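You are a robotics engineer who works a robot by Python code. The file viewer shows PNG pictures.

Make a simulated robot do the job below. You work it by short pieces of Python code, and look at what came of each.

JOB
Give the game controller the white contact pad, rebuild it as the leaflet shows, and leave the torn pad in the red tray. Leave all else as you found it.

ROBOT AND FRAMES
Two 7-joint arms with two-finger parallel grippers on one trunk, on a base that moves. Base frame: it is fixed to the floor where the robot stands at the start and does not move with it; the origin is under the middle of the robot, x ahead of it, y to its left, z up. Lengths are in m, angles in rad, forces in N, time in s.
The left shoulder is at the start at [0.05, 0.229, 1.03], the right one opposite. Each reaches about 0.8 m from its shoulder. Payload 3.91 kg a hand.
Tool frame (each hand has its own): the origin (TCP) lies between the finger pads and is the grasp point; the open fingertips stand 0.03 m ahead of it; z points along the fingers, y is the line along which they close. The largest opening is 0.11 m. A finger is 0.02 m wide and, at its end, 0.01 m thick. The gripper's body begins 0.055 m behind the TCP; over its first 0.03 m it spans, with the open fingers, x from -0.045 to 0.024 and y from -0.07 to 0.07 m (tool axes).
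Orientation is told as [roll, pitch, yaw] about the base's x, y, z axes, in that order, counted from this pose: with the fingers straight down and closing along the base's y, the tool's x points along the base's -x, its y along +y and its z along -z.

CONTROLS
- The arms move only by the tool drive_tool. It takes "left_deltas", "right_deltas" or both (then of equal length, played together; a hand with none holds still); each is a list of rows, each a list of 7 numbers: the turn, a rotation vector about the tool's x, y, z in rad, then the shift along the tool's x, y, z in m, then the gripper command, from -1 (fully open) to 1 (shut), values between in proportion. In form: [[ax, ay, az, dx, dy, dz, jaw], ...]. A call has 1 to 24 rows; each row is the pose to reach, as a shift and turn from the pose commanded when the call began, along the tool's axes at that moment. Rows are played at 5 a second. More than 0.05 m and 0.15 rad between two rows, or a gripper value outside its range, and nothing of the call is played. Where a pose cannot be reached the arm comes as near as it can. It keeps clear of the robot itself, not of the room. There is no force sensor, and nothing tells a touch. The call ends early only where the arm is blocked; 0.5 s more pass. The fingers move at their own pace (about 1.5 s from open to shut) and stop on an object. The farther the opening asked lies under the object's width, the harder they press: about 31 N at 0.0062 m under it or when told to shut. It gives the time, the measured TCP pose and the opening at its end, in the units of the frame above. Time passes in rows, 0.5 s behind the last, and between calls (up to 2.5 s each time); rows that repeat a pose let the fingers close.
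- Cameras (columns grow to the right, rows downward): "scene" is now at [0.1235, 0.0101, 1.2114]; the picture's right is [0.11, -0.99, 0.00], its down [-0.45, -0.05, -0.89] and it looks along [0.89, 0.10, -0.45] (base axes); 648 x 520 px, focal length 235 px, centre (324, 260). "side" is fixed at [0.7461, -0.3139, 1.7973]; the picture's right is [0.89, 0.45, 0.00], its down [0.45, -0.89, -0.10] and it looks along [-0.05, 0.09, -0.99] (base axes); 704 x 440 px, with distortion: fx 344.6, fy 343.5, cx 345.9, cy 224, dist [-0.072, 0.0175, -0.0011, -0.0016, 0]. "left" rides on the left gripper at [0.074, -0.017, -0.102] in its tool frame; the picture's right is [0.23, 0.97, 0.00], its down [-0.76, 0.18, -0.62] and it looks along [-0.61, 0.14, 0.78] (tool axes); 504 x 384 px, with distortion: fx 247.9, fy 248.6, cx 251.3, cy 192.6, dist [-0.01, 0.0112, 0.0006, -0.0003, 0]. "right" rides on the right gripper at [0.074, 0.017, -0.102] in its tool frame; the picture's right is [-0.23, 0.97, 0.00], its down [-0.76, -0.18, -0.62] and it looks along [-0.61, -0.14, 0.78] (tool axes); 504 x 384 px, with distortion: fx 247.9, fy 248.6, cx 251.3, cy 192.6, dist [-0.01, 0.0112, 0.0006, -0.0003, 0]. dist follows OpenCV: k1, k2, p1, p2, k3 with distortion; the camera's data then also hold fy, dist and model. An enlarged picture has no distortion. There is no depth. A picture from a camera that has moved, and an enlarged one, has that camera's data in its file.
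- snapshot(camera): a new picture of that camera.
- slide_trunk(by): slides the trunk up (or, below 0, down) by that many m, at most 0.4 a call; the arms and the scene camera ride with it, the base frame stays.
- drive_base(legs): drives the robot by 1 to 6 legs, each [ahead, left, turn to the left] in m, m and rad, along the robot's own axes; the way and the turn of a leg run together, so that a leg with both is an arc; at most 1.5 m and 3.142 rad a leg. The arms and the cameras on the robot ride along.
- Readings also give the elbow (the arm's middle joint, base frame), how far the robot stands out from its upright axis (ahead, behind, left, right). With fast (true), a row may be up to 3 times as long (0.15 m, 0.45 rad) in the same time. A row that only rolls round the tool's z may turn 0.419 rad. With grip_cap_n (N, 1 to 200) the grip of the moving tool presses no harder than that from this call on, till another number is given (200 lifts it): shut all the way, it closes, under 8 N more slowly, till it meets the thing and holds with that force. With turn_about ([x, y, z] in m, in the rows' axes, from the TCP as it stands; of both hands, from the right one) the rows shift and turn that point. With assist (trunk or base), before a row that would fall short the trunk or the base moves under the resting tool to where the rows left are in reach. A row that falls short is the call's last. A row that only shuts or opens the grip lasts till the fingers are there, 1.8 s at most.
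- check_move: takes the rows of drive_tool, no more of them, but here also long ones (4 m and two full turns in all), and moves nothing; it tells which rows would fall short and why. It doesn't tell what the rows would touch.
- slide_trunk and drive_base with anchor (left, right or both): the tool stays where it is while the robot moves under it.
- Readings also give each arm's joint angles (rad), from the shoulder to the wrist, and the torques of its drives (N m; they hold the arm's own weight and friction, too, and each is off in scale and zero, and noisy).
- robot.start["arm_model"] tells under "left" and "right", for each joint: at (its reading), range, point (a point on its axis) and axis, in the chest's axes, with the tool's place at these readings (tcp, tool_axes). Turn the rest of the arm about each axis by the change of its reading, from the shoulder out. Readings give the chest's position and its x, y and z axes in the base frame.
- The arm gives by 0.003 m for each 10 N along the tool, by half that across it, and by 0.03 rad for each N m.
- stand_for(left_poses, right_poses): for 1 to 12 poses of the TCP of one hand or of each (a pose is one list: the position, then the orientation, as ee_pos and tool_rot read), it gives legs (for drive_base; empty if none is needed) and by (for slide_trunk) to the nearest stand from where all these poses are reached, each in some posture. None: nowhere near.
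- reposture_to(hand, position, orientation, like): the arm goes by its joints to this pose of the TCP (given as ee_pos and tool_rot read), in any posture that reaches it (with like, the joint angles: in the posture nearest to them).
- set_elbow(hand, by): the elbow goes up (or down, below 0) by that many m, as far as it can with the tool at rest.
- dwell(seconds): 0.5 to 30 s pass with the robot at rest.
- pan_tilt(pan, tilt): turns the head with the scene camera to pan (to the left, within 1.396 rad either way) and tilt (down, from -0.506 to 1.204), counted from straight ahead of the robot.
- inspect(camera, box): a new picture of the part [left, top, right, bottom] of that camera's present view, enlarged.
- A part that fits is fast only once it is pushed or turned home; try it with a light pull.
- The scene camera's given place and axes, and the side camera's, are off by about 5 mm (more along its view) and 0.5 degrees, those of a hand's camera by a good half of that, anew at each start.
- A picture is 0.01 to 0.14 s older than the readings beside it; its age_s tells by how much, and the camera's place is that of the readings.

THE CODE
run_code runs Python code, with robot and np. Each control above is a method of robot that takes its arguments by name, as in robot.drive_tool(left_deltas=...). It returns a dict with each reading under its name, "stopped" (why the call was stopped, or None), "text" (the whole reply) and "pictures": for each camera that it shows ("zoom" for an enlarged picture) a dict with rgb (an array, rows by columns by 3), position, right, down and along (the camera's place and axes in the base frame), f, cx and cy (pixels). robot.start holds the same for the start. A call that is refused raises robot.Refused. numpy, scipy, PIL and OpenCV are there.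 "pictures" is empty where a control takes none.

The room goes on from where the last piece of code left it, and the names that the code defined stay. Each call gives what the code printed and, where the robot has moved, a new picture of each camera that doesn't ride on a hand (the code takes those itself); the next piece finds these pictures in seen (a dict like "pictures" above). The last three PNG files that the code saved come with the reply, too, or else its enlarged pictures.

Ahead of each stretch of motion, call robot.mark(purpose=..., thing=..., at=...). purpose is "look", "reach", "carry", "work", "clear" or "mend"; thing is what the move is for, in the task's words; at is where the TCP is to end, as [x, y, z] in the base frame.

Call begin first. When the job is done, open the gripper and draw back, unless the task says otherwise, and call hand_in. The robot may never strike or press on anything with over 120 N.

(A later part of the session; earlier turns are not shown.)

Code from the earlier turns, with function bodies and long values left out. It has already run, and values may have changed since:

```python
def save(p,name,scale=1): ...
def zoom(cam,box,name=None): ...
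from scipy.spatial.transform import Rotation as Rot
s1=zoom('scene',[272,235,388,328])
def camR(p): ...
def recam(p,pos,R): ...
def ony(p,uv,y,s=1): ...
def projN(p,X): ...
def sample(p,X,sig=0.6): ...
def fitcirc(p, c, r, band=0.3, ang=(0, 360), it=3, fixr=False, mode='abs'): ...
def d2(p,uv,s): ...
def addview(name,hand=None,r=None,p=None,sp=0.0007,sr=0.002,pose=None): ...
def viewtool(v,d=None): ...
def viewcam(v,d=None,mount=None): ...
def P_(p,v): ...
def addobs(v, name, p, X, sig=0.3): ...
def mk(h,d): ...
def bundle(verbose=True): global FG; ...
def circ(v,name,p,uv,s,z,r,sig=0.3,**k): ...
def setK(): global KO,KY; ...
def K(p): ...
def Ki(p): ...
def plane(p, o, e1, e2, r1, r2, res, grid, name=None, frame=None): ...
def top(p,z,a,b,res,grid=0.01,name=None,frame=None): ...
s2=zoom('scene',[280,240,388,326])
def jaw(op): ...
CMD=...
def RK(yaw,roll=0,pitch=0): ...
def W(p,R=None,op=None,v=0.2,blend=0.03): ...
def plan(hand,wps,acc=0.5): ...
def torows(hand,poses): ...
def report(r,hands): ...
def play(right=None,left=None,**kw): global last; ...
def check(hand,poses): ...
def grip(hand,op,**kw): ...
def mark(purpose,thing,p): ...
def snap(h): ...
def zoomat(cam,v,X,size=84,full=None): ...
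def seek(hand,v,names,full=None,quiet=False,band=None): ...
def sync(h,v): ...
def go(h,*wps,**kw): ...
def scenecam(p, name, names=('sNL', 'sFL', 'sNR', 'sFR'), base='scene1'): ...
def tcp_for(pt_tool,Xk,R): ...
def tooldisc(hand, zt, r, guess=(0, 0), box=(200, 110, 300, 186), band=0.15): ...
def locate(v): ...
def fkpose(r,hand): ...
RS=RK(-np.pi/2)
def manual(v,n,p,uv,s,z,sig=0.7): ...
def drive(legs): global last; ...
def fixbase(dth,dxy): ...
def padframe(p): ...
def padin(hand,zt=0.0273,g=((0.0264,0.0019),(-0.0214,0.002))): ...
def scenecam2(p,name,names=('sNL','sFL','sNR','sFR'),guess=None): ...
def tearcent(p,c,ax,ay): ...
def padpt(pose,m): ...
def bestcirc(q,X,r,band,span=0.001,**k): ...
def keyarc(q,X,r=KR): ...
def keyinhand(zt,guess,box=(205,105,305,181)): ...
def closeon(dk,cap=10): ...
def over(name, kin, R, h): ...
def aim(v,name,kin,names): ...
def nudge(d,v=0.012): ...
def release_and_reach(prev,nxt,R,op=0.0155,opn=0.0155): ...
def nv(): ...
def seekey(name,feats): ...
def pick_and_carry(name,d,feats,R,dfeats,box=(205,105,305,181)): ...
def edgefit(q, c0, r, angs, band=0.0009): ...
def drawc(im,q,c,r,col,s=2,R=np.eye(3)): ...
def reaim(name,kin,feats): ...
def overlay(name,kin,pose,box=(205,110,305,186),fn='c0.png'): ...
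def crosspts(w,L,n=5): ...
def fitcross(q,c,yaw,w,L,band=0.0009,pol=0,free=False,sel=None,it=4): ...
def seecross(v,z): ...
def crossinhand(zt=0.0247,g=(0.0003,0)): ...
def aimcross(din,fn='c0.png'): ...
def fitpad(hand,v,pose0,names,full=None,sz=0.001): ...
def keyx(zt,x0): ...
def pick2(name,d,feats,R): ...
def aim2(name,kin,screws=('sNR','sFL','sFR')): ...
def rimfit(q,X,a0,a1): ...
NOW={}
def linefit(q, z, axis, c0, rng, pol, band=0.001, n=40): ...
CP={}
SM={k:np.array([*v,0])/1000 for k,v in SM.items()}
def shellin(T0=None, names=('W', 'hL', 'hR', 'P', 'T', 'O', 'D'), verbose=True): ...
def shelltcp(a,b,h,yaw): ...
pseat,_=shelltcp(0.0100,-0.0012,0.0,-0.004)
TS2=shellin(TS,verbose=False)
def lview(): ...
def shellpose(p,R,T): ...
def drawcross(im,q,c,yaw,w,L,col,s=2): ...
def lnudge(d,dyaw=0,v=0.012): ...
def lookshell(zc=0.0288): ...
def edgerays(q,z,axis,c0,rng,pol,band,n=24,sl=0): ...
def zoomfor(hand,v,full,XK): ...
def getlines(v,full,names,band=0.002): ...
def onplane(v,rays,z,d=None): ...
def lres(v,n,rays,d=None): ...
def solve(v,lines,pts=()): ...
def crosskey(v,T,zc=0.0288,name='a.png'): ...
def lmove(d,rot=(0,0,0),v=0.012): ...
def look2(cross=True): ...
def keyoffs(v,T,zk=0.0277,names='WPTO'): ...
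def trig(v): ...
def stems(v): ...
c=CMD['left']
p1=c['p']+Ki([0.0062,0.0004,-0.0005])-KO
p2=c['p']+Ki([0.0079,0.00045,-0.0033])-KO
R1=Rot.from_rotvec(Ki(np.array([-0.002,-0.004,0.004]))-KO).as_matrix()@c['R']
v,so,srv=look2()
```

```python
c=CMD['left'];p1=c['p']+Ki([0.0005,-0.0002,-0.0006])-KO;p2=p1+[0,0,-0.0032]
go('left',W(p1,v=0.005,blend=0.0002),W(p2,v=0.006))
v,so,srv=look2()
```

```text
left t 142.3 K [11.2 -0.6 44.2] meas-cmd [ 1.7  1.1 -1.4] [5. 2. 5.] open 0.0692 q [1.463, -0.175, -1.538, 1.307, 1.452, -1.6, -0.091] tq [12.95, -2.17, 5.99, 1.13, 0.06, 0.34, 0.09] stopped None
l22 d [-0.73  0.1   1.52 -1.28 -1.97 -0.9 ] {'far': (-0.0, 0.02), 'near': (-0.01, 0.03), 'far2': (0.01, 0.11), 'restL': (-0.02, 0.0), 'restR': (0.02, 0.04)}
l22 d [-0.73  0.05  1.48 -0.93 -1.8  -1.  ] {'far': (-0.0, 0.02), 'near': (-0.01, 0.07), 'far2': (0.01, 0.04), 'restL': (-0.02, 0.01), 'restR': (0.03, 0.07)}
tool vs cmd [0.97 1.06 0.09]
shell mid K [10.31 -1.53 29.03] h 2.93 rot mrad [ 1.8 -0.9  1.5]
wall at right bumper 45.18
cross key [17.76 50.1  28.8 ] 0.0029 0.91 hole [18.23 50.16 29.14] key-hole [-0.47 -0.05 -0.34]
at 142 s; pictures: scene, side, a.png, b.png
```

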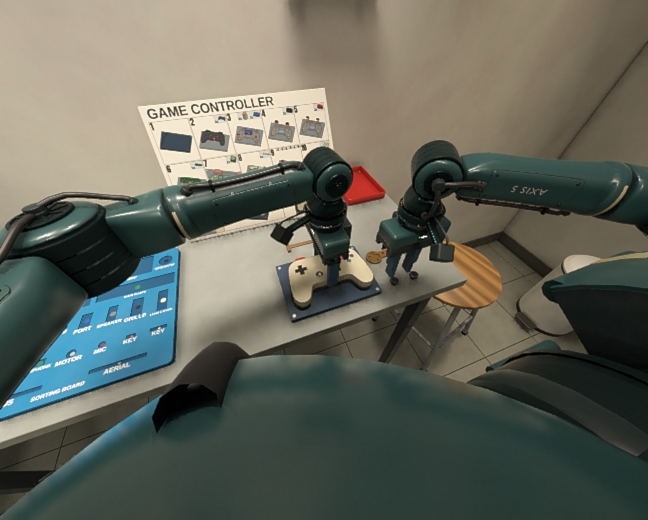

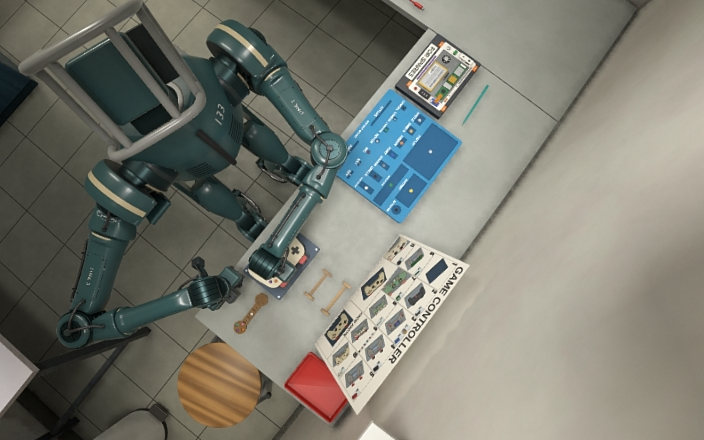

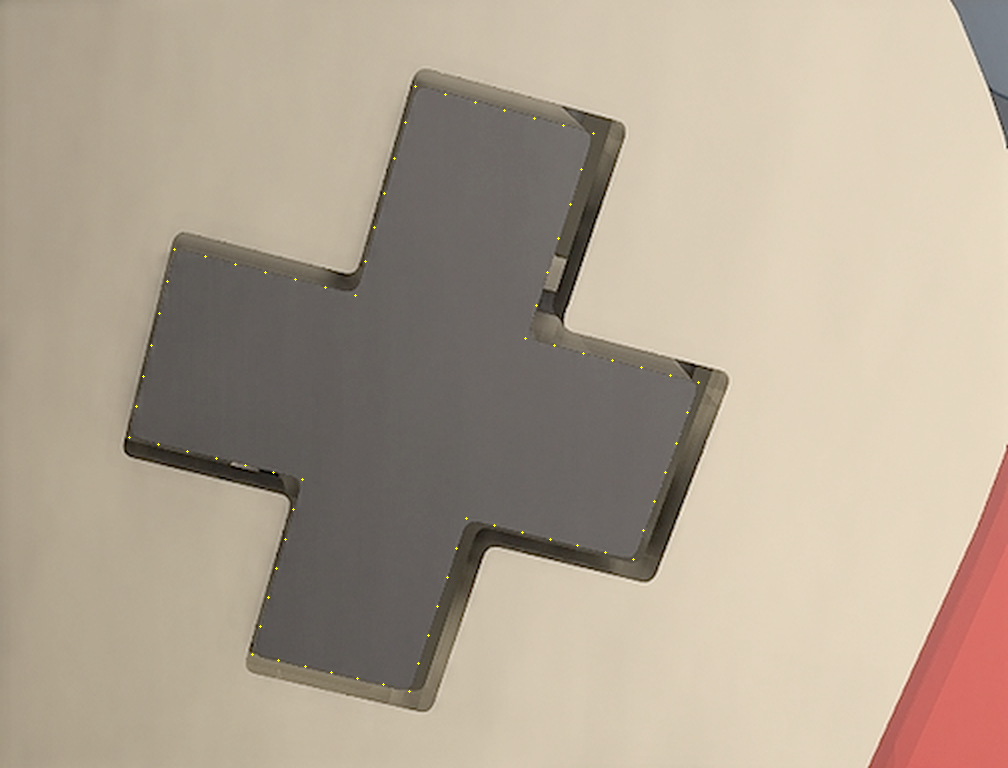

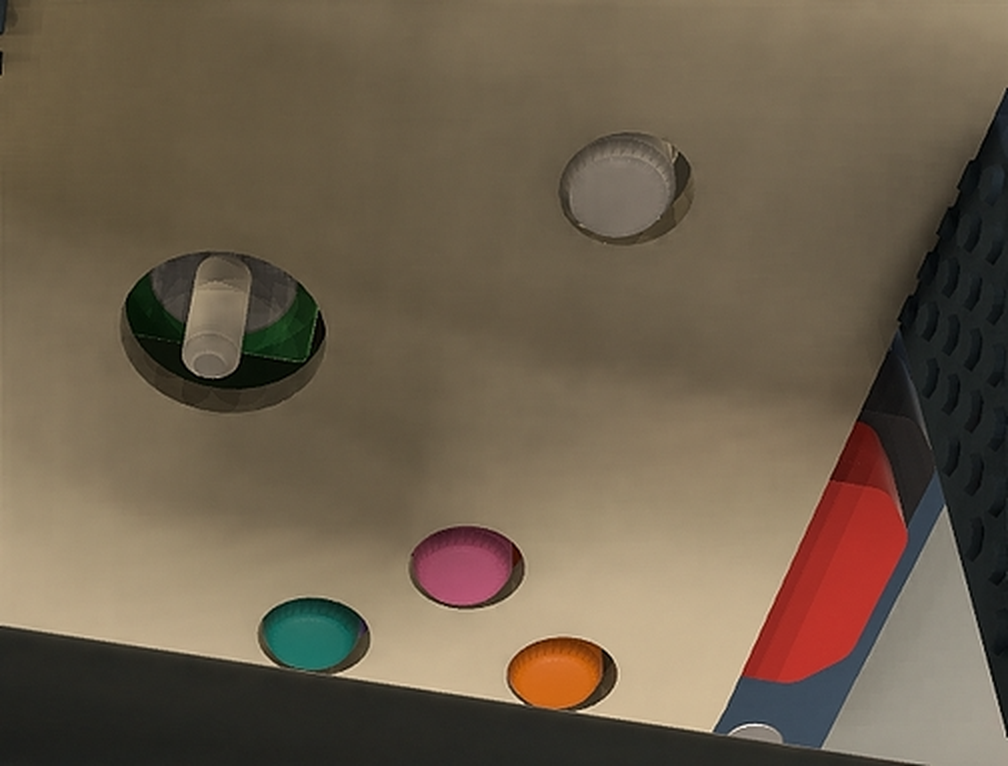

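```python
c=CMD['left'];p1=c['p']+Ki([-0.0004,0.0002,-0.0012])-KO;p2=p1+[0,0,-0.0022]
R1=Rot.from_euler('z',-0.005).as_matrix()@c['R']
go('left',W(p1,R1,v=0.005,blend=0.0003),W(p2,R1,v=0.006))
v,so,srv=look2(cross=False)
z=zoom('right',[310,85,478,213]);save(z,'c.png',2)
z=zoom('scene',[274,226,384,314]);save(z,'a.png',1.5)
```

```text
left t 143.3 K [ 9.5 -0.6 44.7] meas-cmd [0.4 0.9 2.5] [ 4.  2. -2.] open 0.0692 q [1.459, -0.173, -1.539, 1.307, 1.449, -1.597, -0.099] tq [11.92, -1.37, 4.43, 1.35, 0.06, 0.26, 0.09] stopped None
l23 d [ 0.84 -0.04 -0.2  -1.38 -1.11  0.99] {'far': (0.01, 0.02), 'near': (-0.01, 0.04), 'far2': (-0.0, 0.03), 'restL': (-0.03, 0.02), 'restR': (-0.0, 0.04)}
l23 d [ 0.86 -0.1  -0.18 -1.15 -0.79  1.23] {'far': (0.0, 0.01), 'near': (-0.0, 0.06), 'far2': (0.01, 0.03), 'restL': (-0.01, 0.03), 'restR': (0.01, 0.06)}
tool vs cmd [1.23 0.99 2.32]
shell mid K [10.14 -1.44 27.87] h 1.77 rot mrad [-0.6  0.1 -8.3]
wall at right bumper 44.46
at 143 s; pictures: scene, side, b.png, c.png, a.png
```

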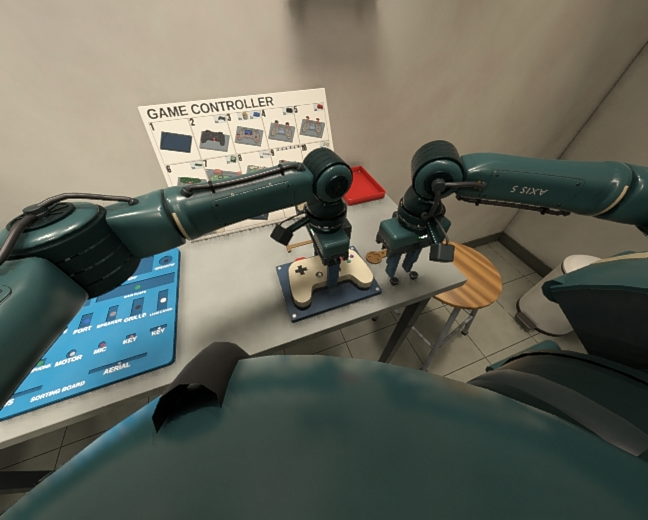

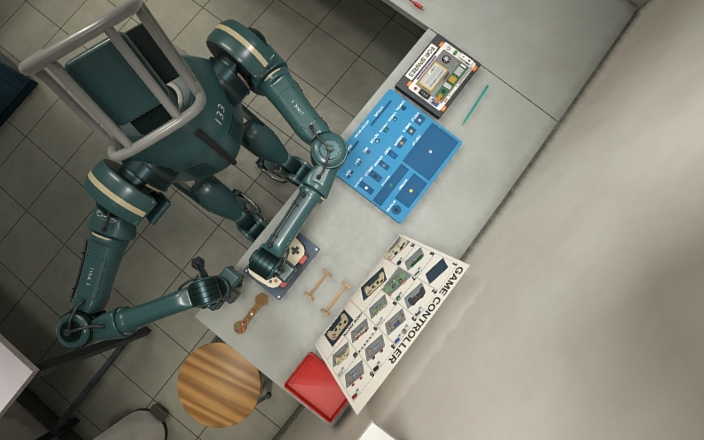

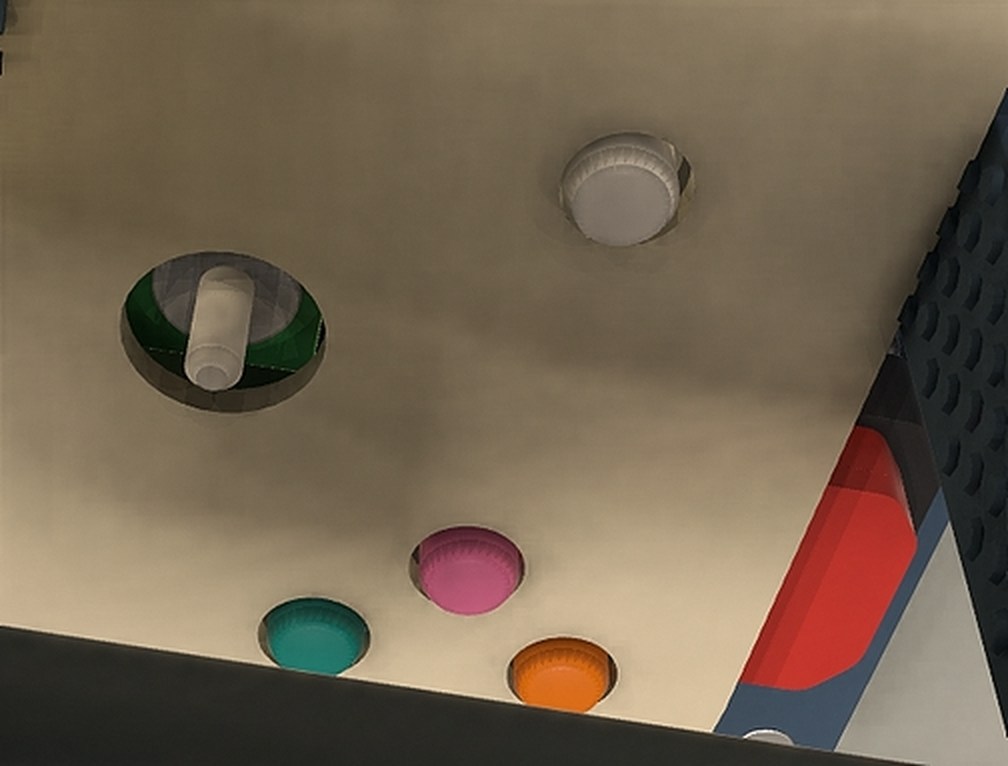

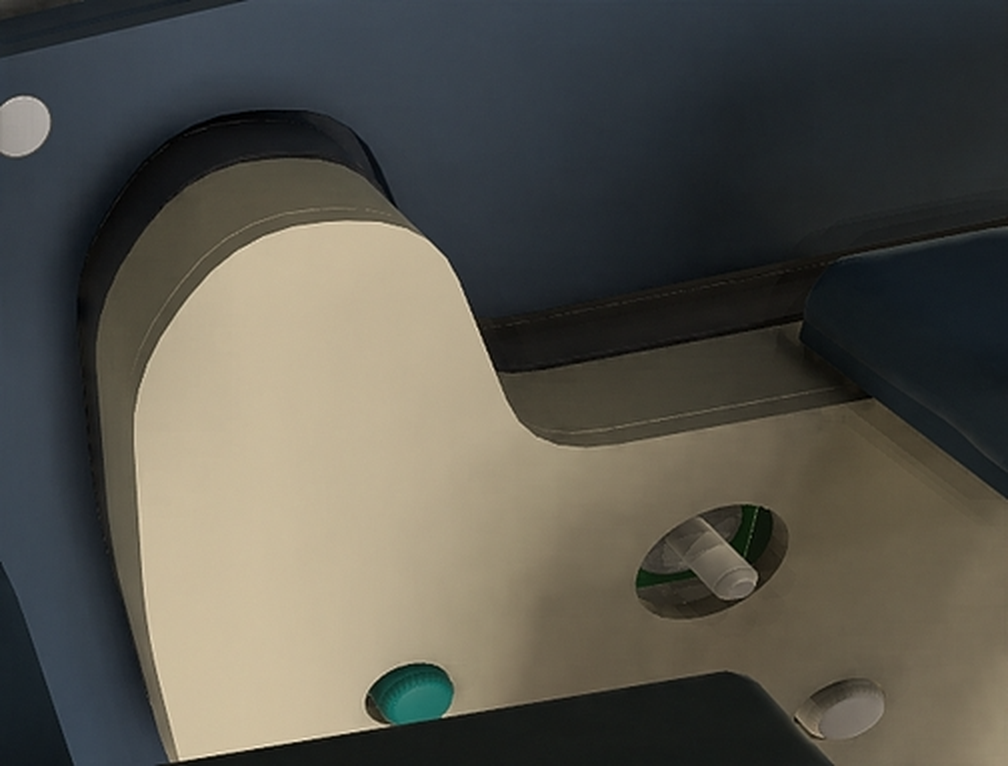

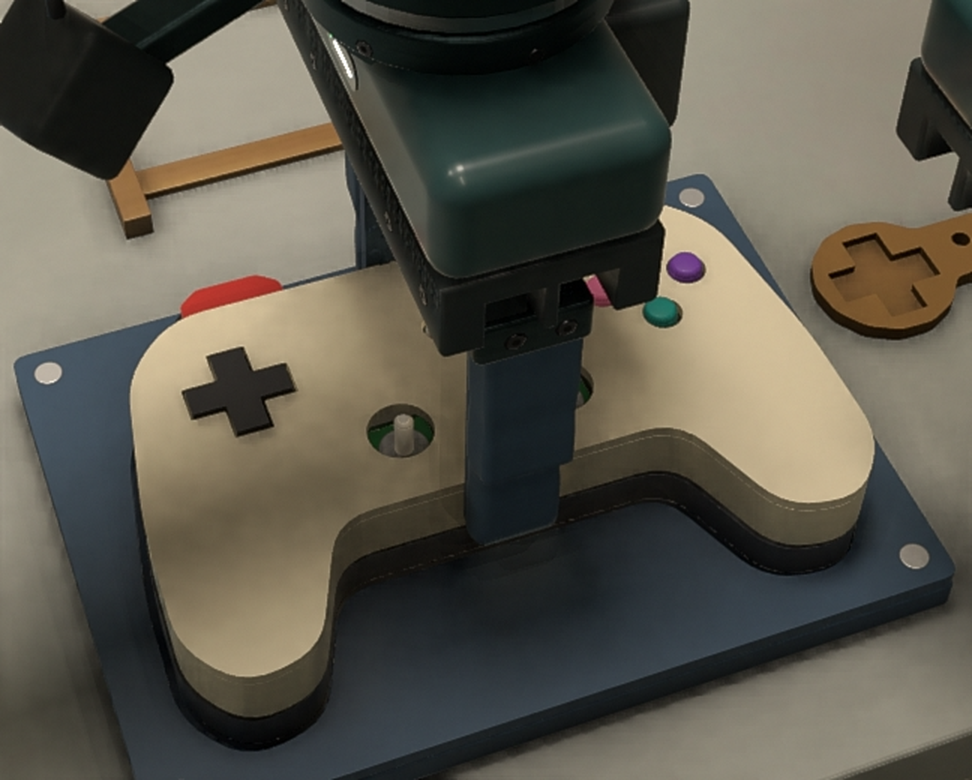

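```python
mark('work','top shell',pseat)
lmove([0,0,-0.0055],v=0.01)
v,so,srv=look2(cross=False)
z=zoom('right',[310,85,478,213]);save(z,'c.png',2)
```

```text
left t 144.1 K [11.  -0.9 44.2] meas-cmd [2.  0.6 7.5] [ 4.  3. -2.] open 0.0692 q [1.456, -0.175, -1.539, 1.302, 1.449, -1.597, -0.105] tq [8.68, -2.85, 1.9, 0.58, -0.27, 1.22, 0.07] stopped None
l24 d [-0.6   1.12 -0.63 -1.08 -0.77  1.13] {'far': (0.01, 0.02), 'near': (-0.01, 0.04), 'far2': (0.01, 0.03), 'restL': (-0.02, 0.01), 'restR': (-0.0, 0.05)}
l24 d [-0.57  1.05 -0.64 -0.87 -0.55  1.51] {'far': (0.0, 0.02), 'near': (-0.02, 0.06), 'far2': (0.01, 0.15), 'restL': (-0.01, 0.03), 'restR': (0.01, 0.06)}
tool vs cmd [1.2  1.54 6.87]
shell mid K [10.09 -0.88 26.91] h 0.81 rot mrad [-0.3  1.4 -8. ]
wall at right bumper 44.41
at 144 s; pictures: scene, side, b.png, c.png
```

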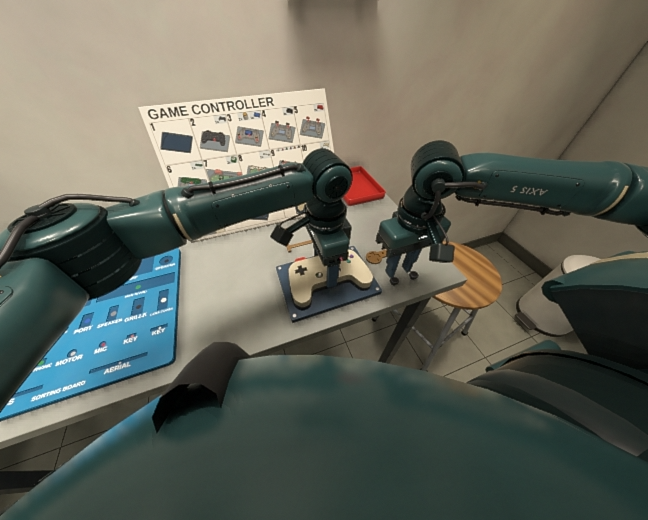

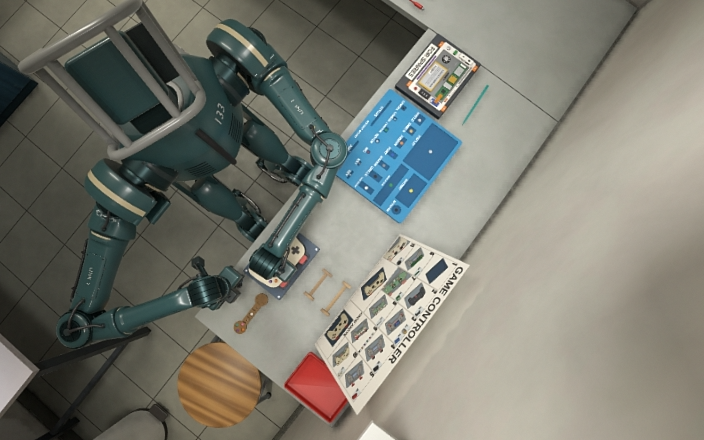

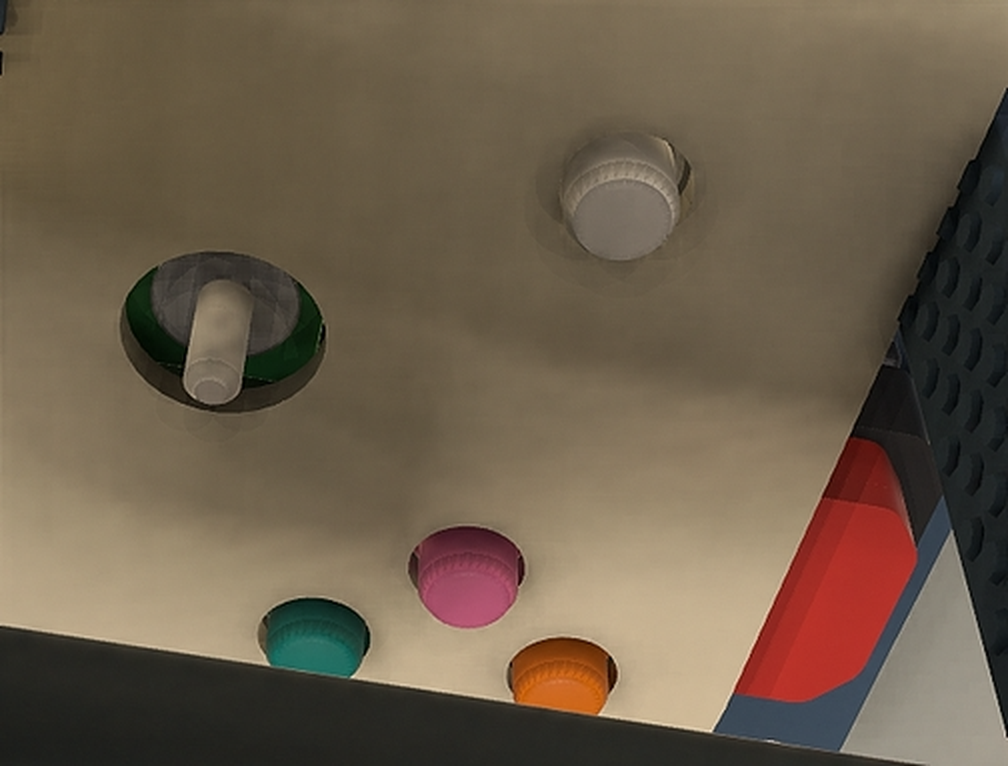

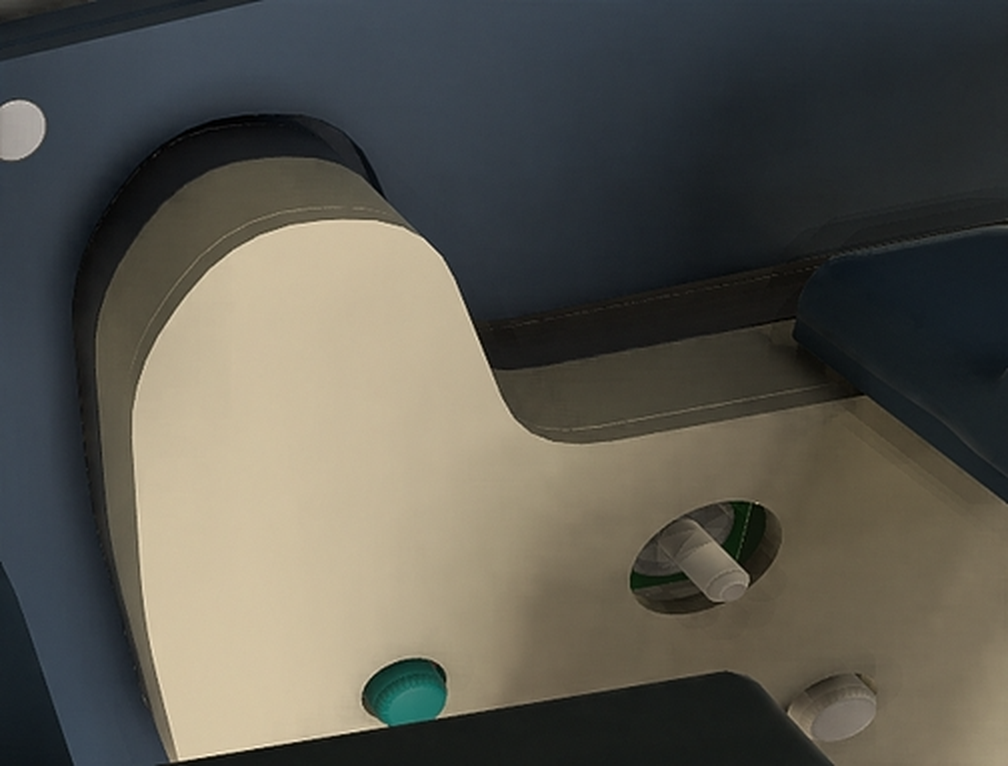

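```python
vr=nv();fr=snap('right');seek('right',vr,['sNR'],fr,band=0.4);locate(vr)
p,R=viewtool(v);hole=p+R@(TS2[0]+TS2[1]@SM['hR'])
z=zoomat('right',vr,hole,full=fr);q=P_(z,vr)
for dz in (-0.001,-0.0005,0,0.0005):
    o=bestcirc(q,hole+[0,0,dz],0.00793,0.12,mode='up',fixr=True);print(dz,np.round(K(o[0])*1000,2),o[1:],'left est',np.round(K(hole)*1000,2))
z=zoom('scene',[300,262,384,326]);save(z,'a.png',1.5)
z=zoom('right',[325,95,409,159]);save(z,'b.png',2)
print(type(s1),s1['rgb'].shape,s2['rgb'].shape);save(s1,'c.png',1.5)
```

```text
r52 sNR [-0.28 -0.51  0.  ] 3.29 1.0
r52 tool K [ -55.09 -134.96   59.66] vs cmd [ 0.05  0.8  -0.34] rot [-1.7  0.2 -2.4] maxres 0.1
-0.001 [ -5.66 -21.36  25.94] (0.00793, 3.18917088651836e-05, 0.9111111111111111) left est [ -5.87 -20.63  26.94]
-0.0005 [ -6.1  -21.7   26.44] (0.00793, 3.8150987229547927e-05, 0.9111111111111111) left est [ -5.87 -20.63  26.94]
0 [ -6.54 -22.04  26.94] (0.00793, 5.0900410768133474e-05, 0.9111111111111111) left est [ -5.87 -20.63  26.94]
0.0005 [ -6.98 -22.37  27.44] (0.00793, 7.976078792461087e-05, 0.9222222222222223) left est [ -5.87 -20.63  26.94]
<class 'dict'> (520, 648, 3) (520, 648, 3)
at 144 s; pictures: a.png, b.png, c.png
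```

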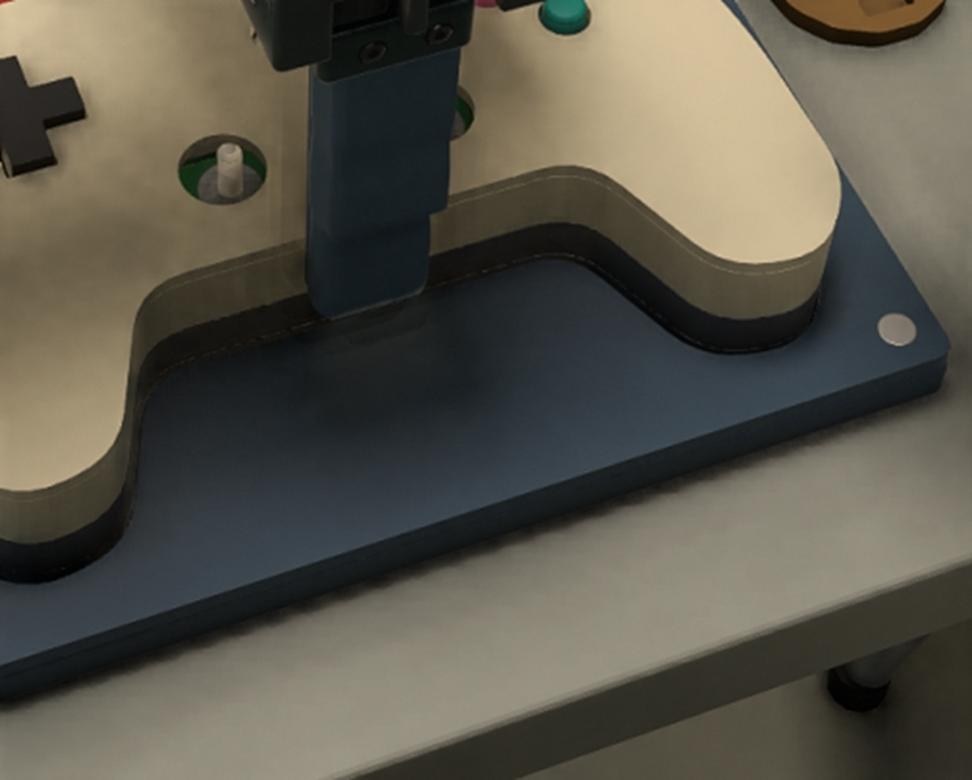

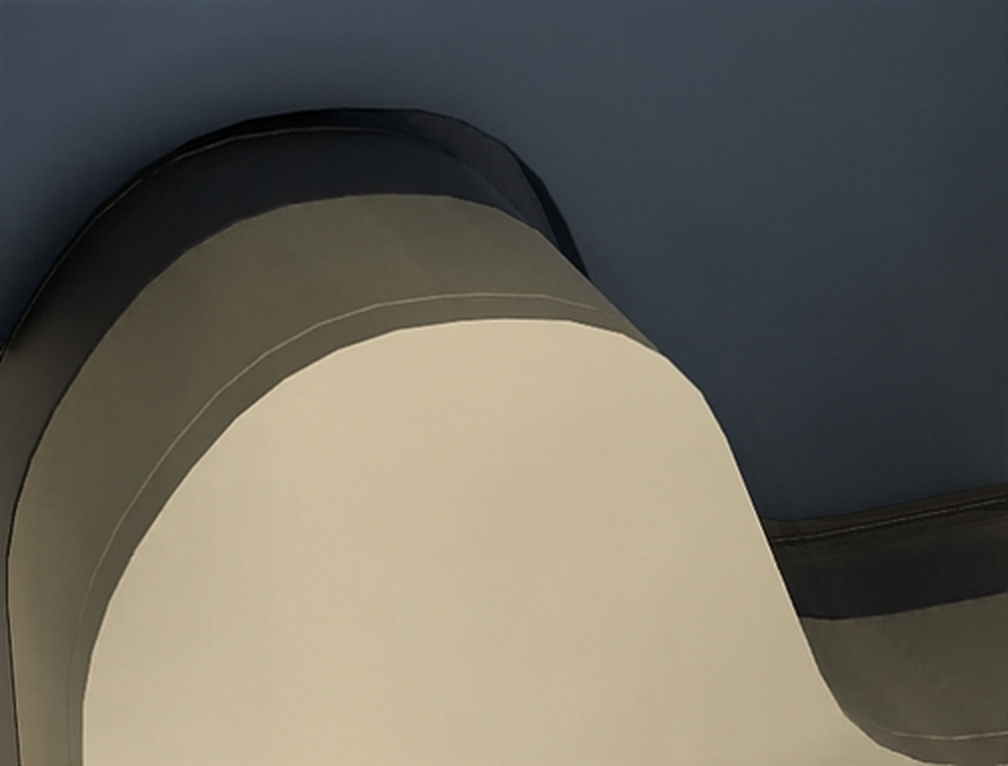

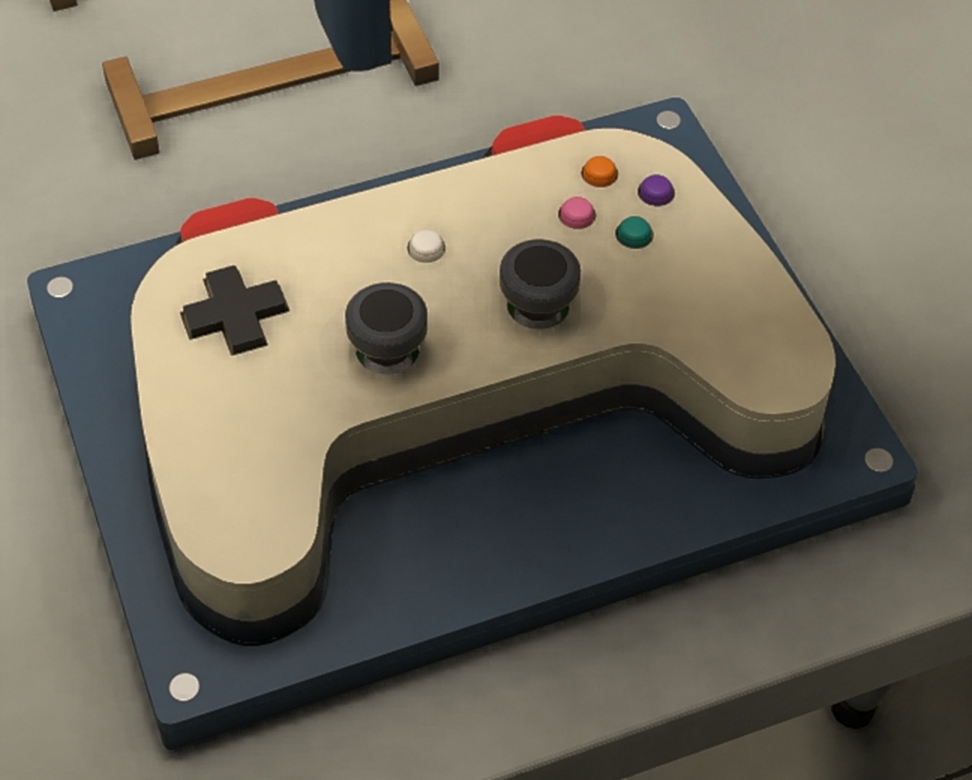

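```python
zb0=z
lmove([0,0,0.0069+0.0028],v=0.015)
v,so,srv=look2(cross=False)
z=zoom('right',[325,95,409,159]);save(z,'a.png',2)
z=zoom('scene',[274,226,384,314]);save(z,'c.png',1.5)
```

```text
left t 145.1 K [ 9.8  0.1 43.4] meas-cmd [ 0.7  1.6 -3. ] [11.  6. -1.] open 0.0692 q [1.457, -0.176, -1.538, 1.302, 1.449, -1.604, -0.105] tq [15.25, -2.42, 6.77, 1.3, 0.03, 0.56, 0.12] stopped None
l25 d [ 0.61 -0.4   0.84 -0.95 -3.34 -2.12] {'far': (0.0, 0.03), 'near': (-0.01, 0.03), 'far2': (-0.01, 0.29), 'restL': (-0.03, 0.03), 'restR': (0.02, 0.06)}
l25 d [ 0.67 -0.46  0.88 -0.99 -2.65 -1.84] {'far': (-0.0, 0.02), 'near': (0.02, 0.06), 'far2': (0.03, 0.1), 'restL': (-0.01, 0.03), 'restR': (0.02, 0.06)}
tool vs cmd [ 1.49  1.27 -2.12]
shell mid K [10.35 -1.02 27.62] h 1.52 rot mrad [  7.    3.2 -10.3]
wall at right bumper 44.51
at 145 s; pictures: scene, side, b.png, a.png, c.png
```

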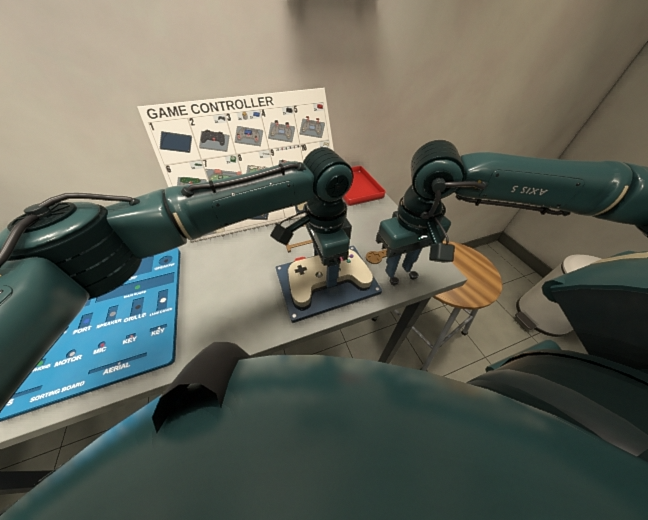

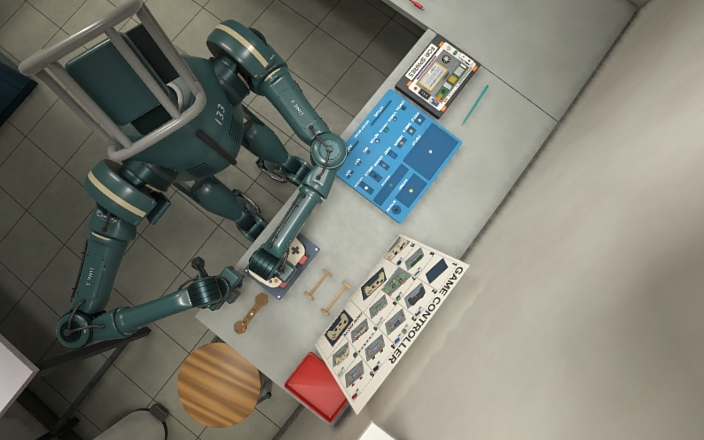

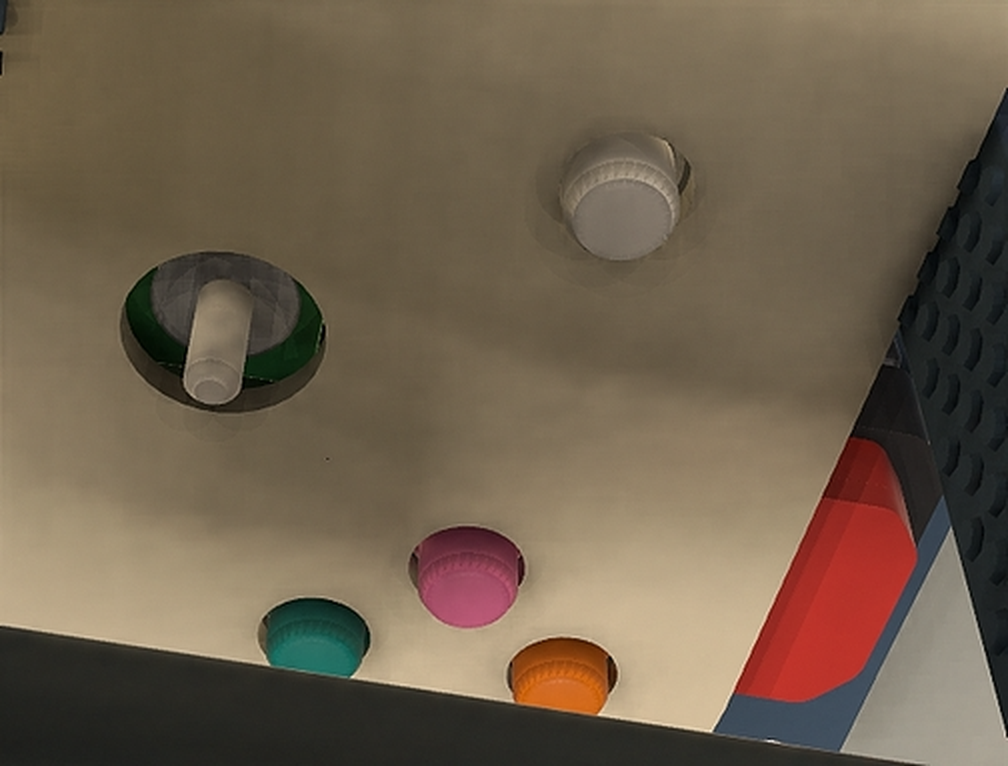

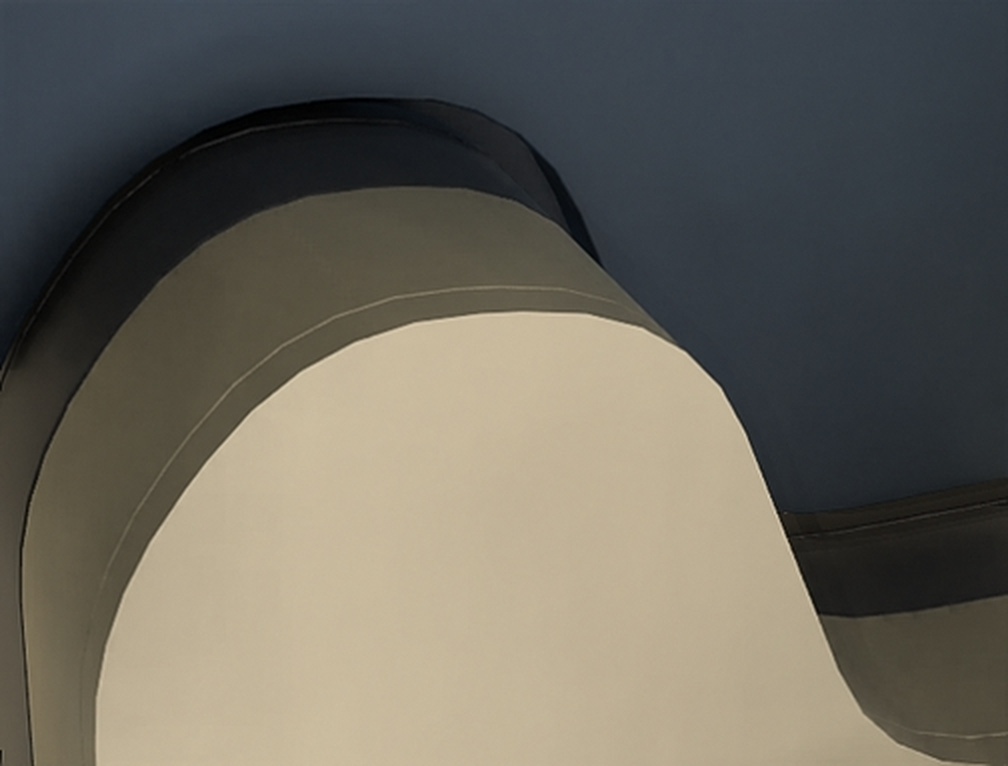

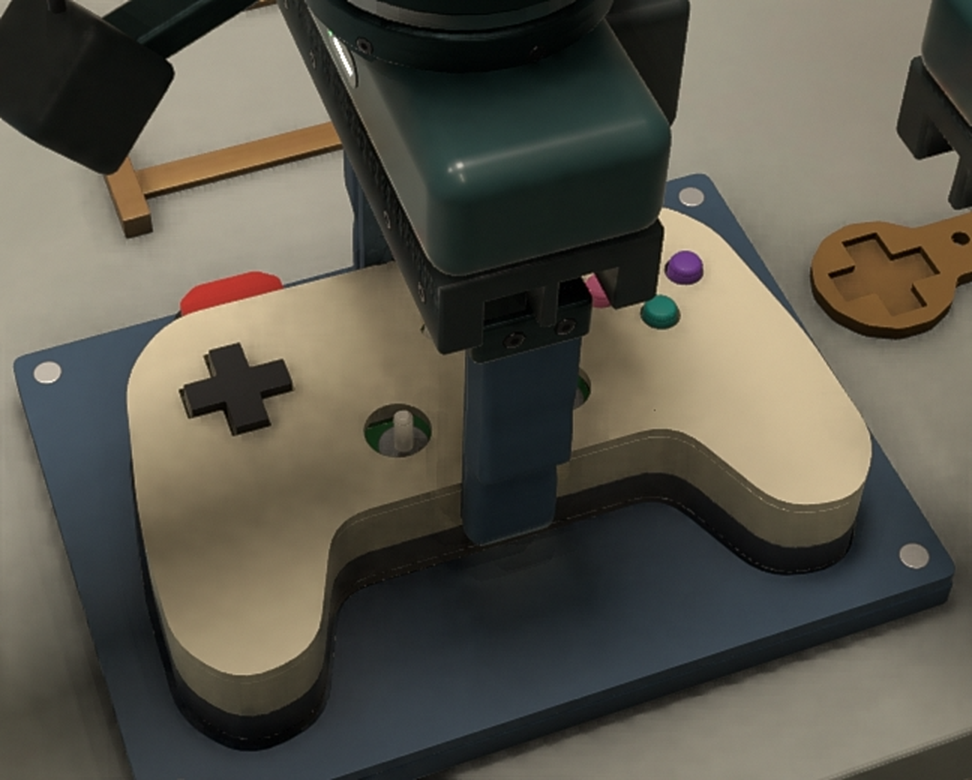

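```python
lmove([0,0,-0.0030],v=0.012)
c=CMD['left'];end=Ki([-0.01,0.20,0.11])
mark('clear','top shell',end)
grip('left',0.082)
go('left',W(c['p']+[0,0,0.05],v=0.12,blend=0.02),W(end,RS,v=0.2))
z=zoom('scene',[274,226,384,314]);save(z,'a.png',1.5)
vr=nv();fr=snap('right');seek('right',vr,['sNR'],fr,band=0.4);locate(vr);save(fr,'b.png',2)
X=CP['capL'];z=zoomat('right',vr,X,full=fr);q=P_(z,vr);o=bestcirc(q,X,0.00648,0.15);print(np.round(K(o[0])*1000,2),o[1:]);save(z,'c.png',2)
```

```text
left t 145.8 K [ 9.9  0.2 43.1] meas-cmd [ 0.8  1.7 -0.3] [ 9.  4. -1.] open 0.0692 q [1.456, -0.175, -1.538, 1.304, 1.447, -1.602, -0.106] tq [13.0, -1.85, 6.11, 1.31, -0.22, 0.98, 0.15] stopped None
left t 146.5 K [11.8  0.1 43.9] meas-cmd [2.7 1.6 0.5] [5. 5. 3.] open 0.0822 q [1.454, -0.176, -1.538, 1.299, 1.445, -1.599, -0.101] tq [13.71, -2.07, 5.45, 1.4, 0.12, -0.15, 0.08] stopped None
left t 148.7 K [ -8.9 201.3 110.4] meas-cmd [1.1 1.3 0.4] [ 7.  1. -3.] open 0.0822 q [1.531, 0.478, -1.398, 1.969, 1.597, -1.733, -0.082] tq [12.67, -0.72, 5.53, 0.55, 0.17, -0.15, 0.07] stopped None
r53 sNR [-0.27  0.52  0.  ] 3.29 1.0
r53 tool K [ -54.31 -135.48   58.52] vs cmd [ 0.84  0.28 -1.48] rot [-0.2 -0.1 -2.3] maxres 0.0
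[ -55.58 -135.65    1.5 ] (np.float64(0.006414613397927228), 1.169991840519087e-05, 1.0)
at 149 s; pictures: scene, side, a.png, b.png, c.png
```

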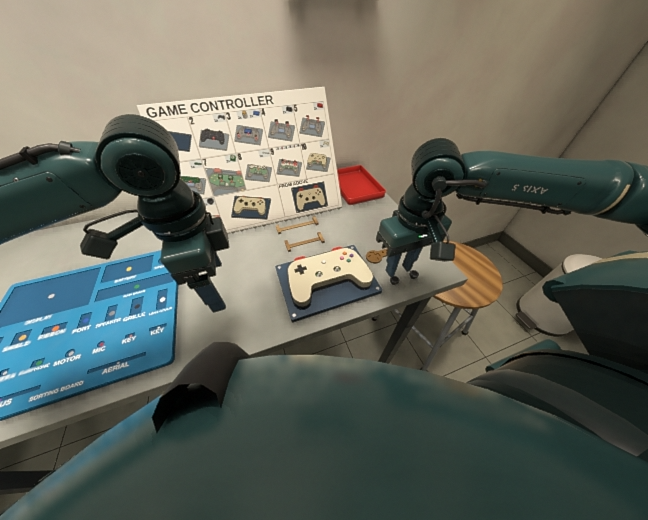

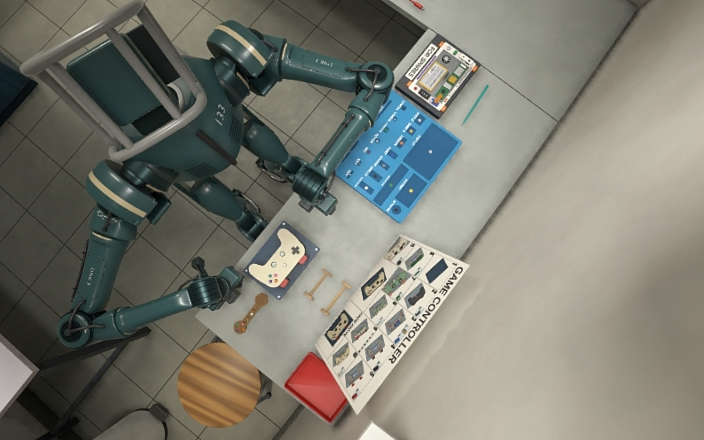

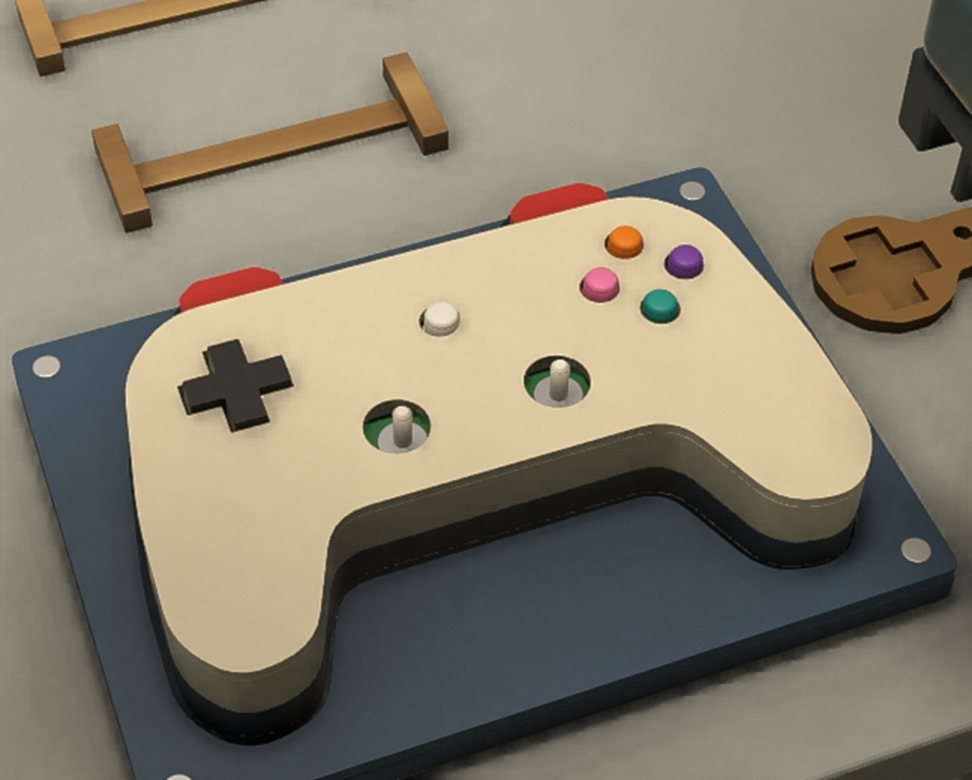

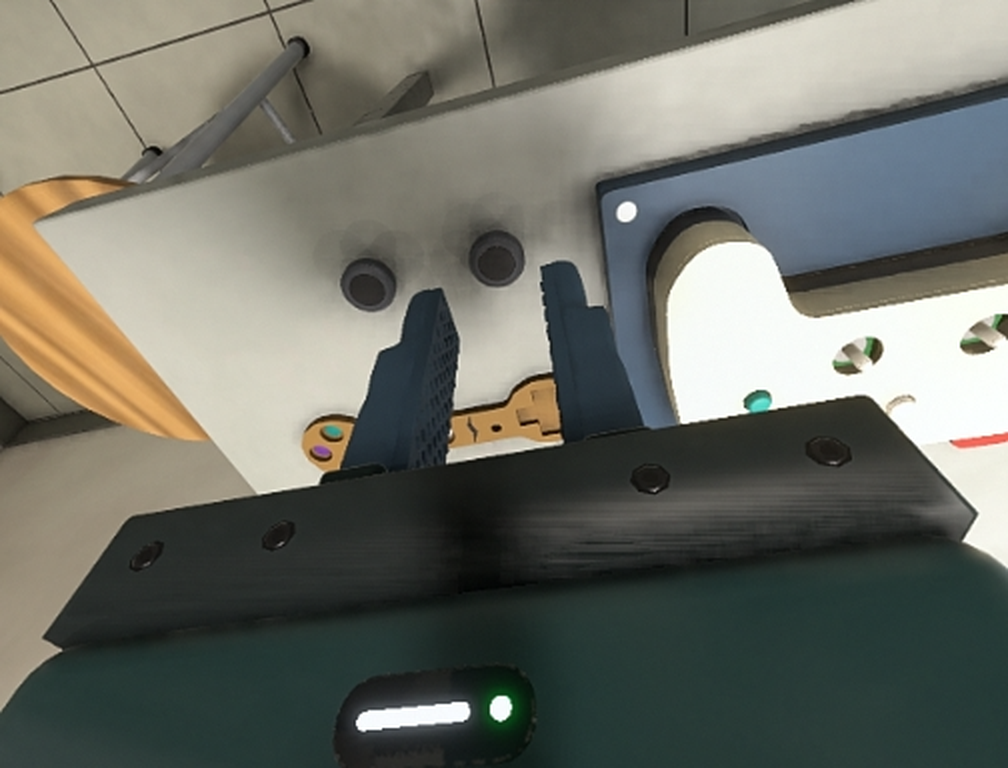

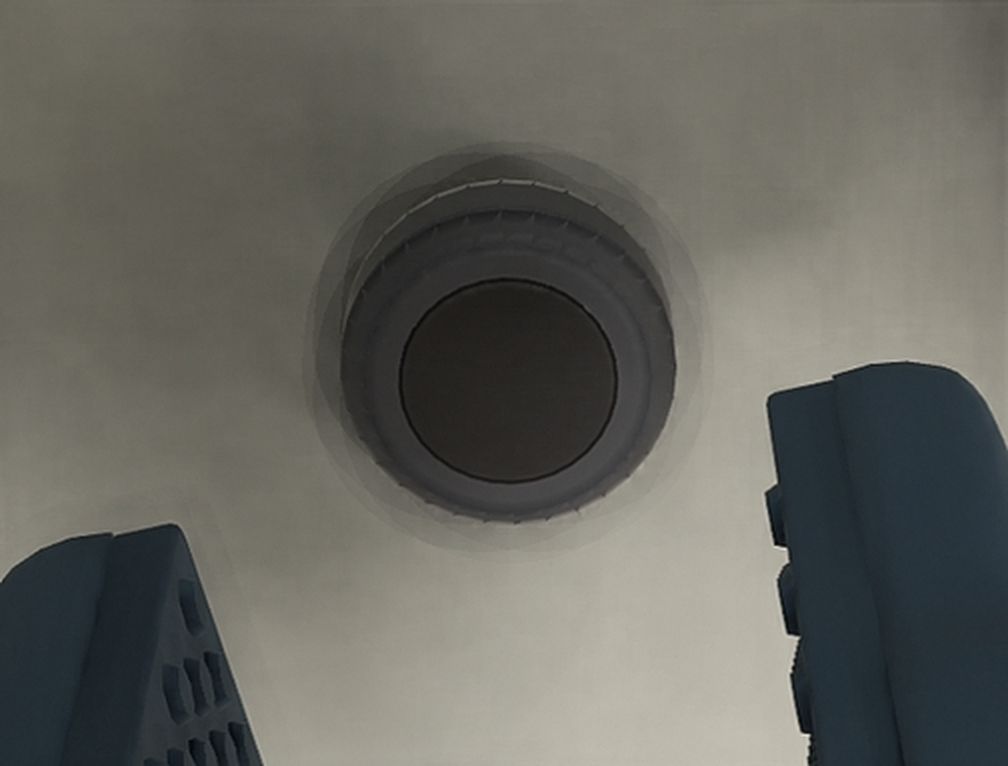

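```python
zsn=zoom('scene',[274,226,384,314]);qs=scenecam2(zsn,'sc_h')
zs2=zoom('scene',[305,255,355,295]);qs2=P_(zs2,'sc_h')
ims=[]
for n,box in (('R',[392,146,476,210]),('L',[420,136,504,200])):
    z=zoom('right',box);ims.append(z);
save(zs2,'a.png',1.5);save(ims[0],'b.png',2);save(ims[1],'c.png',2);zst=ims;vst=vr
```

```text
at 149 s; pictures: a.png, b.png, c.png
```

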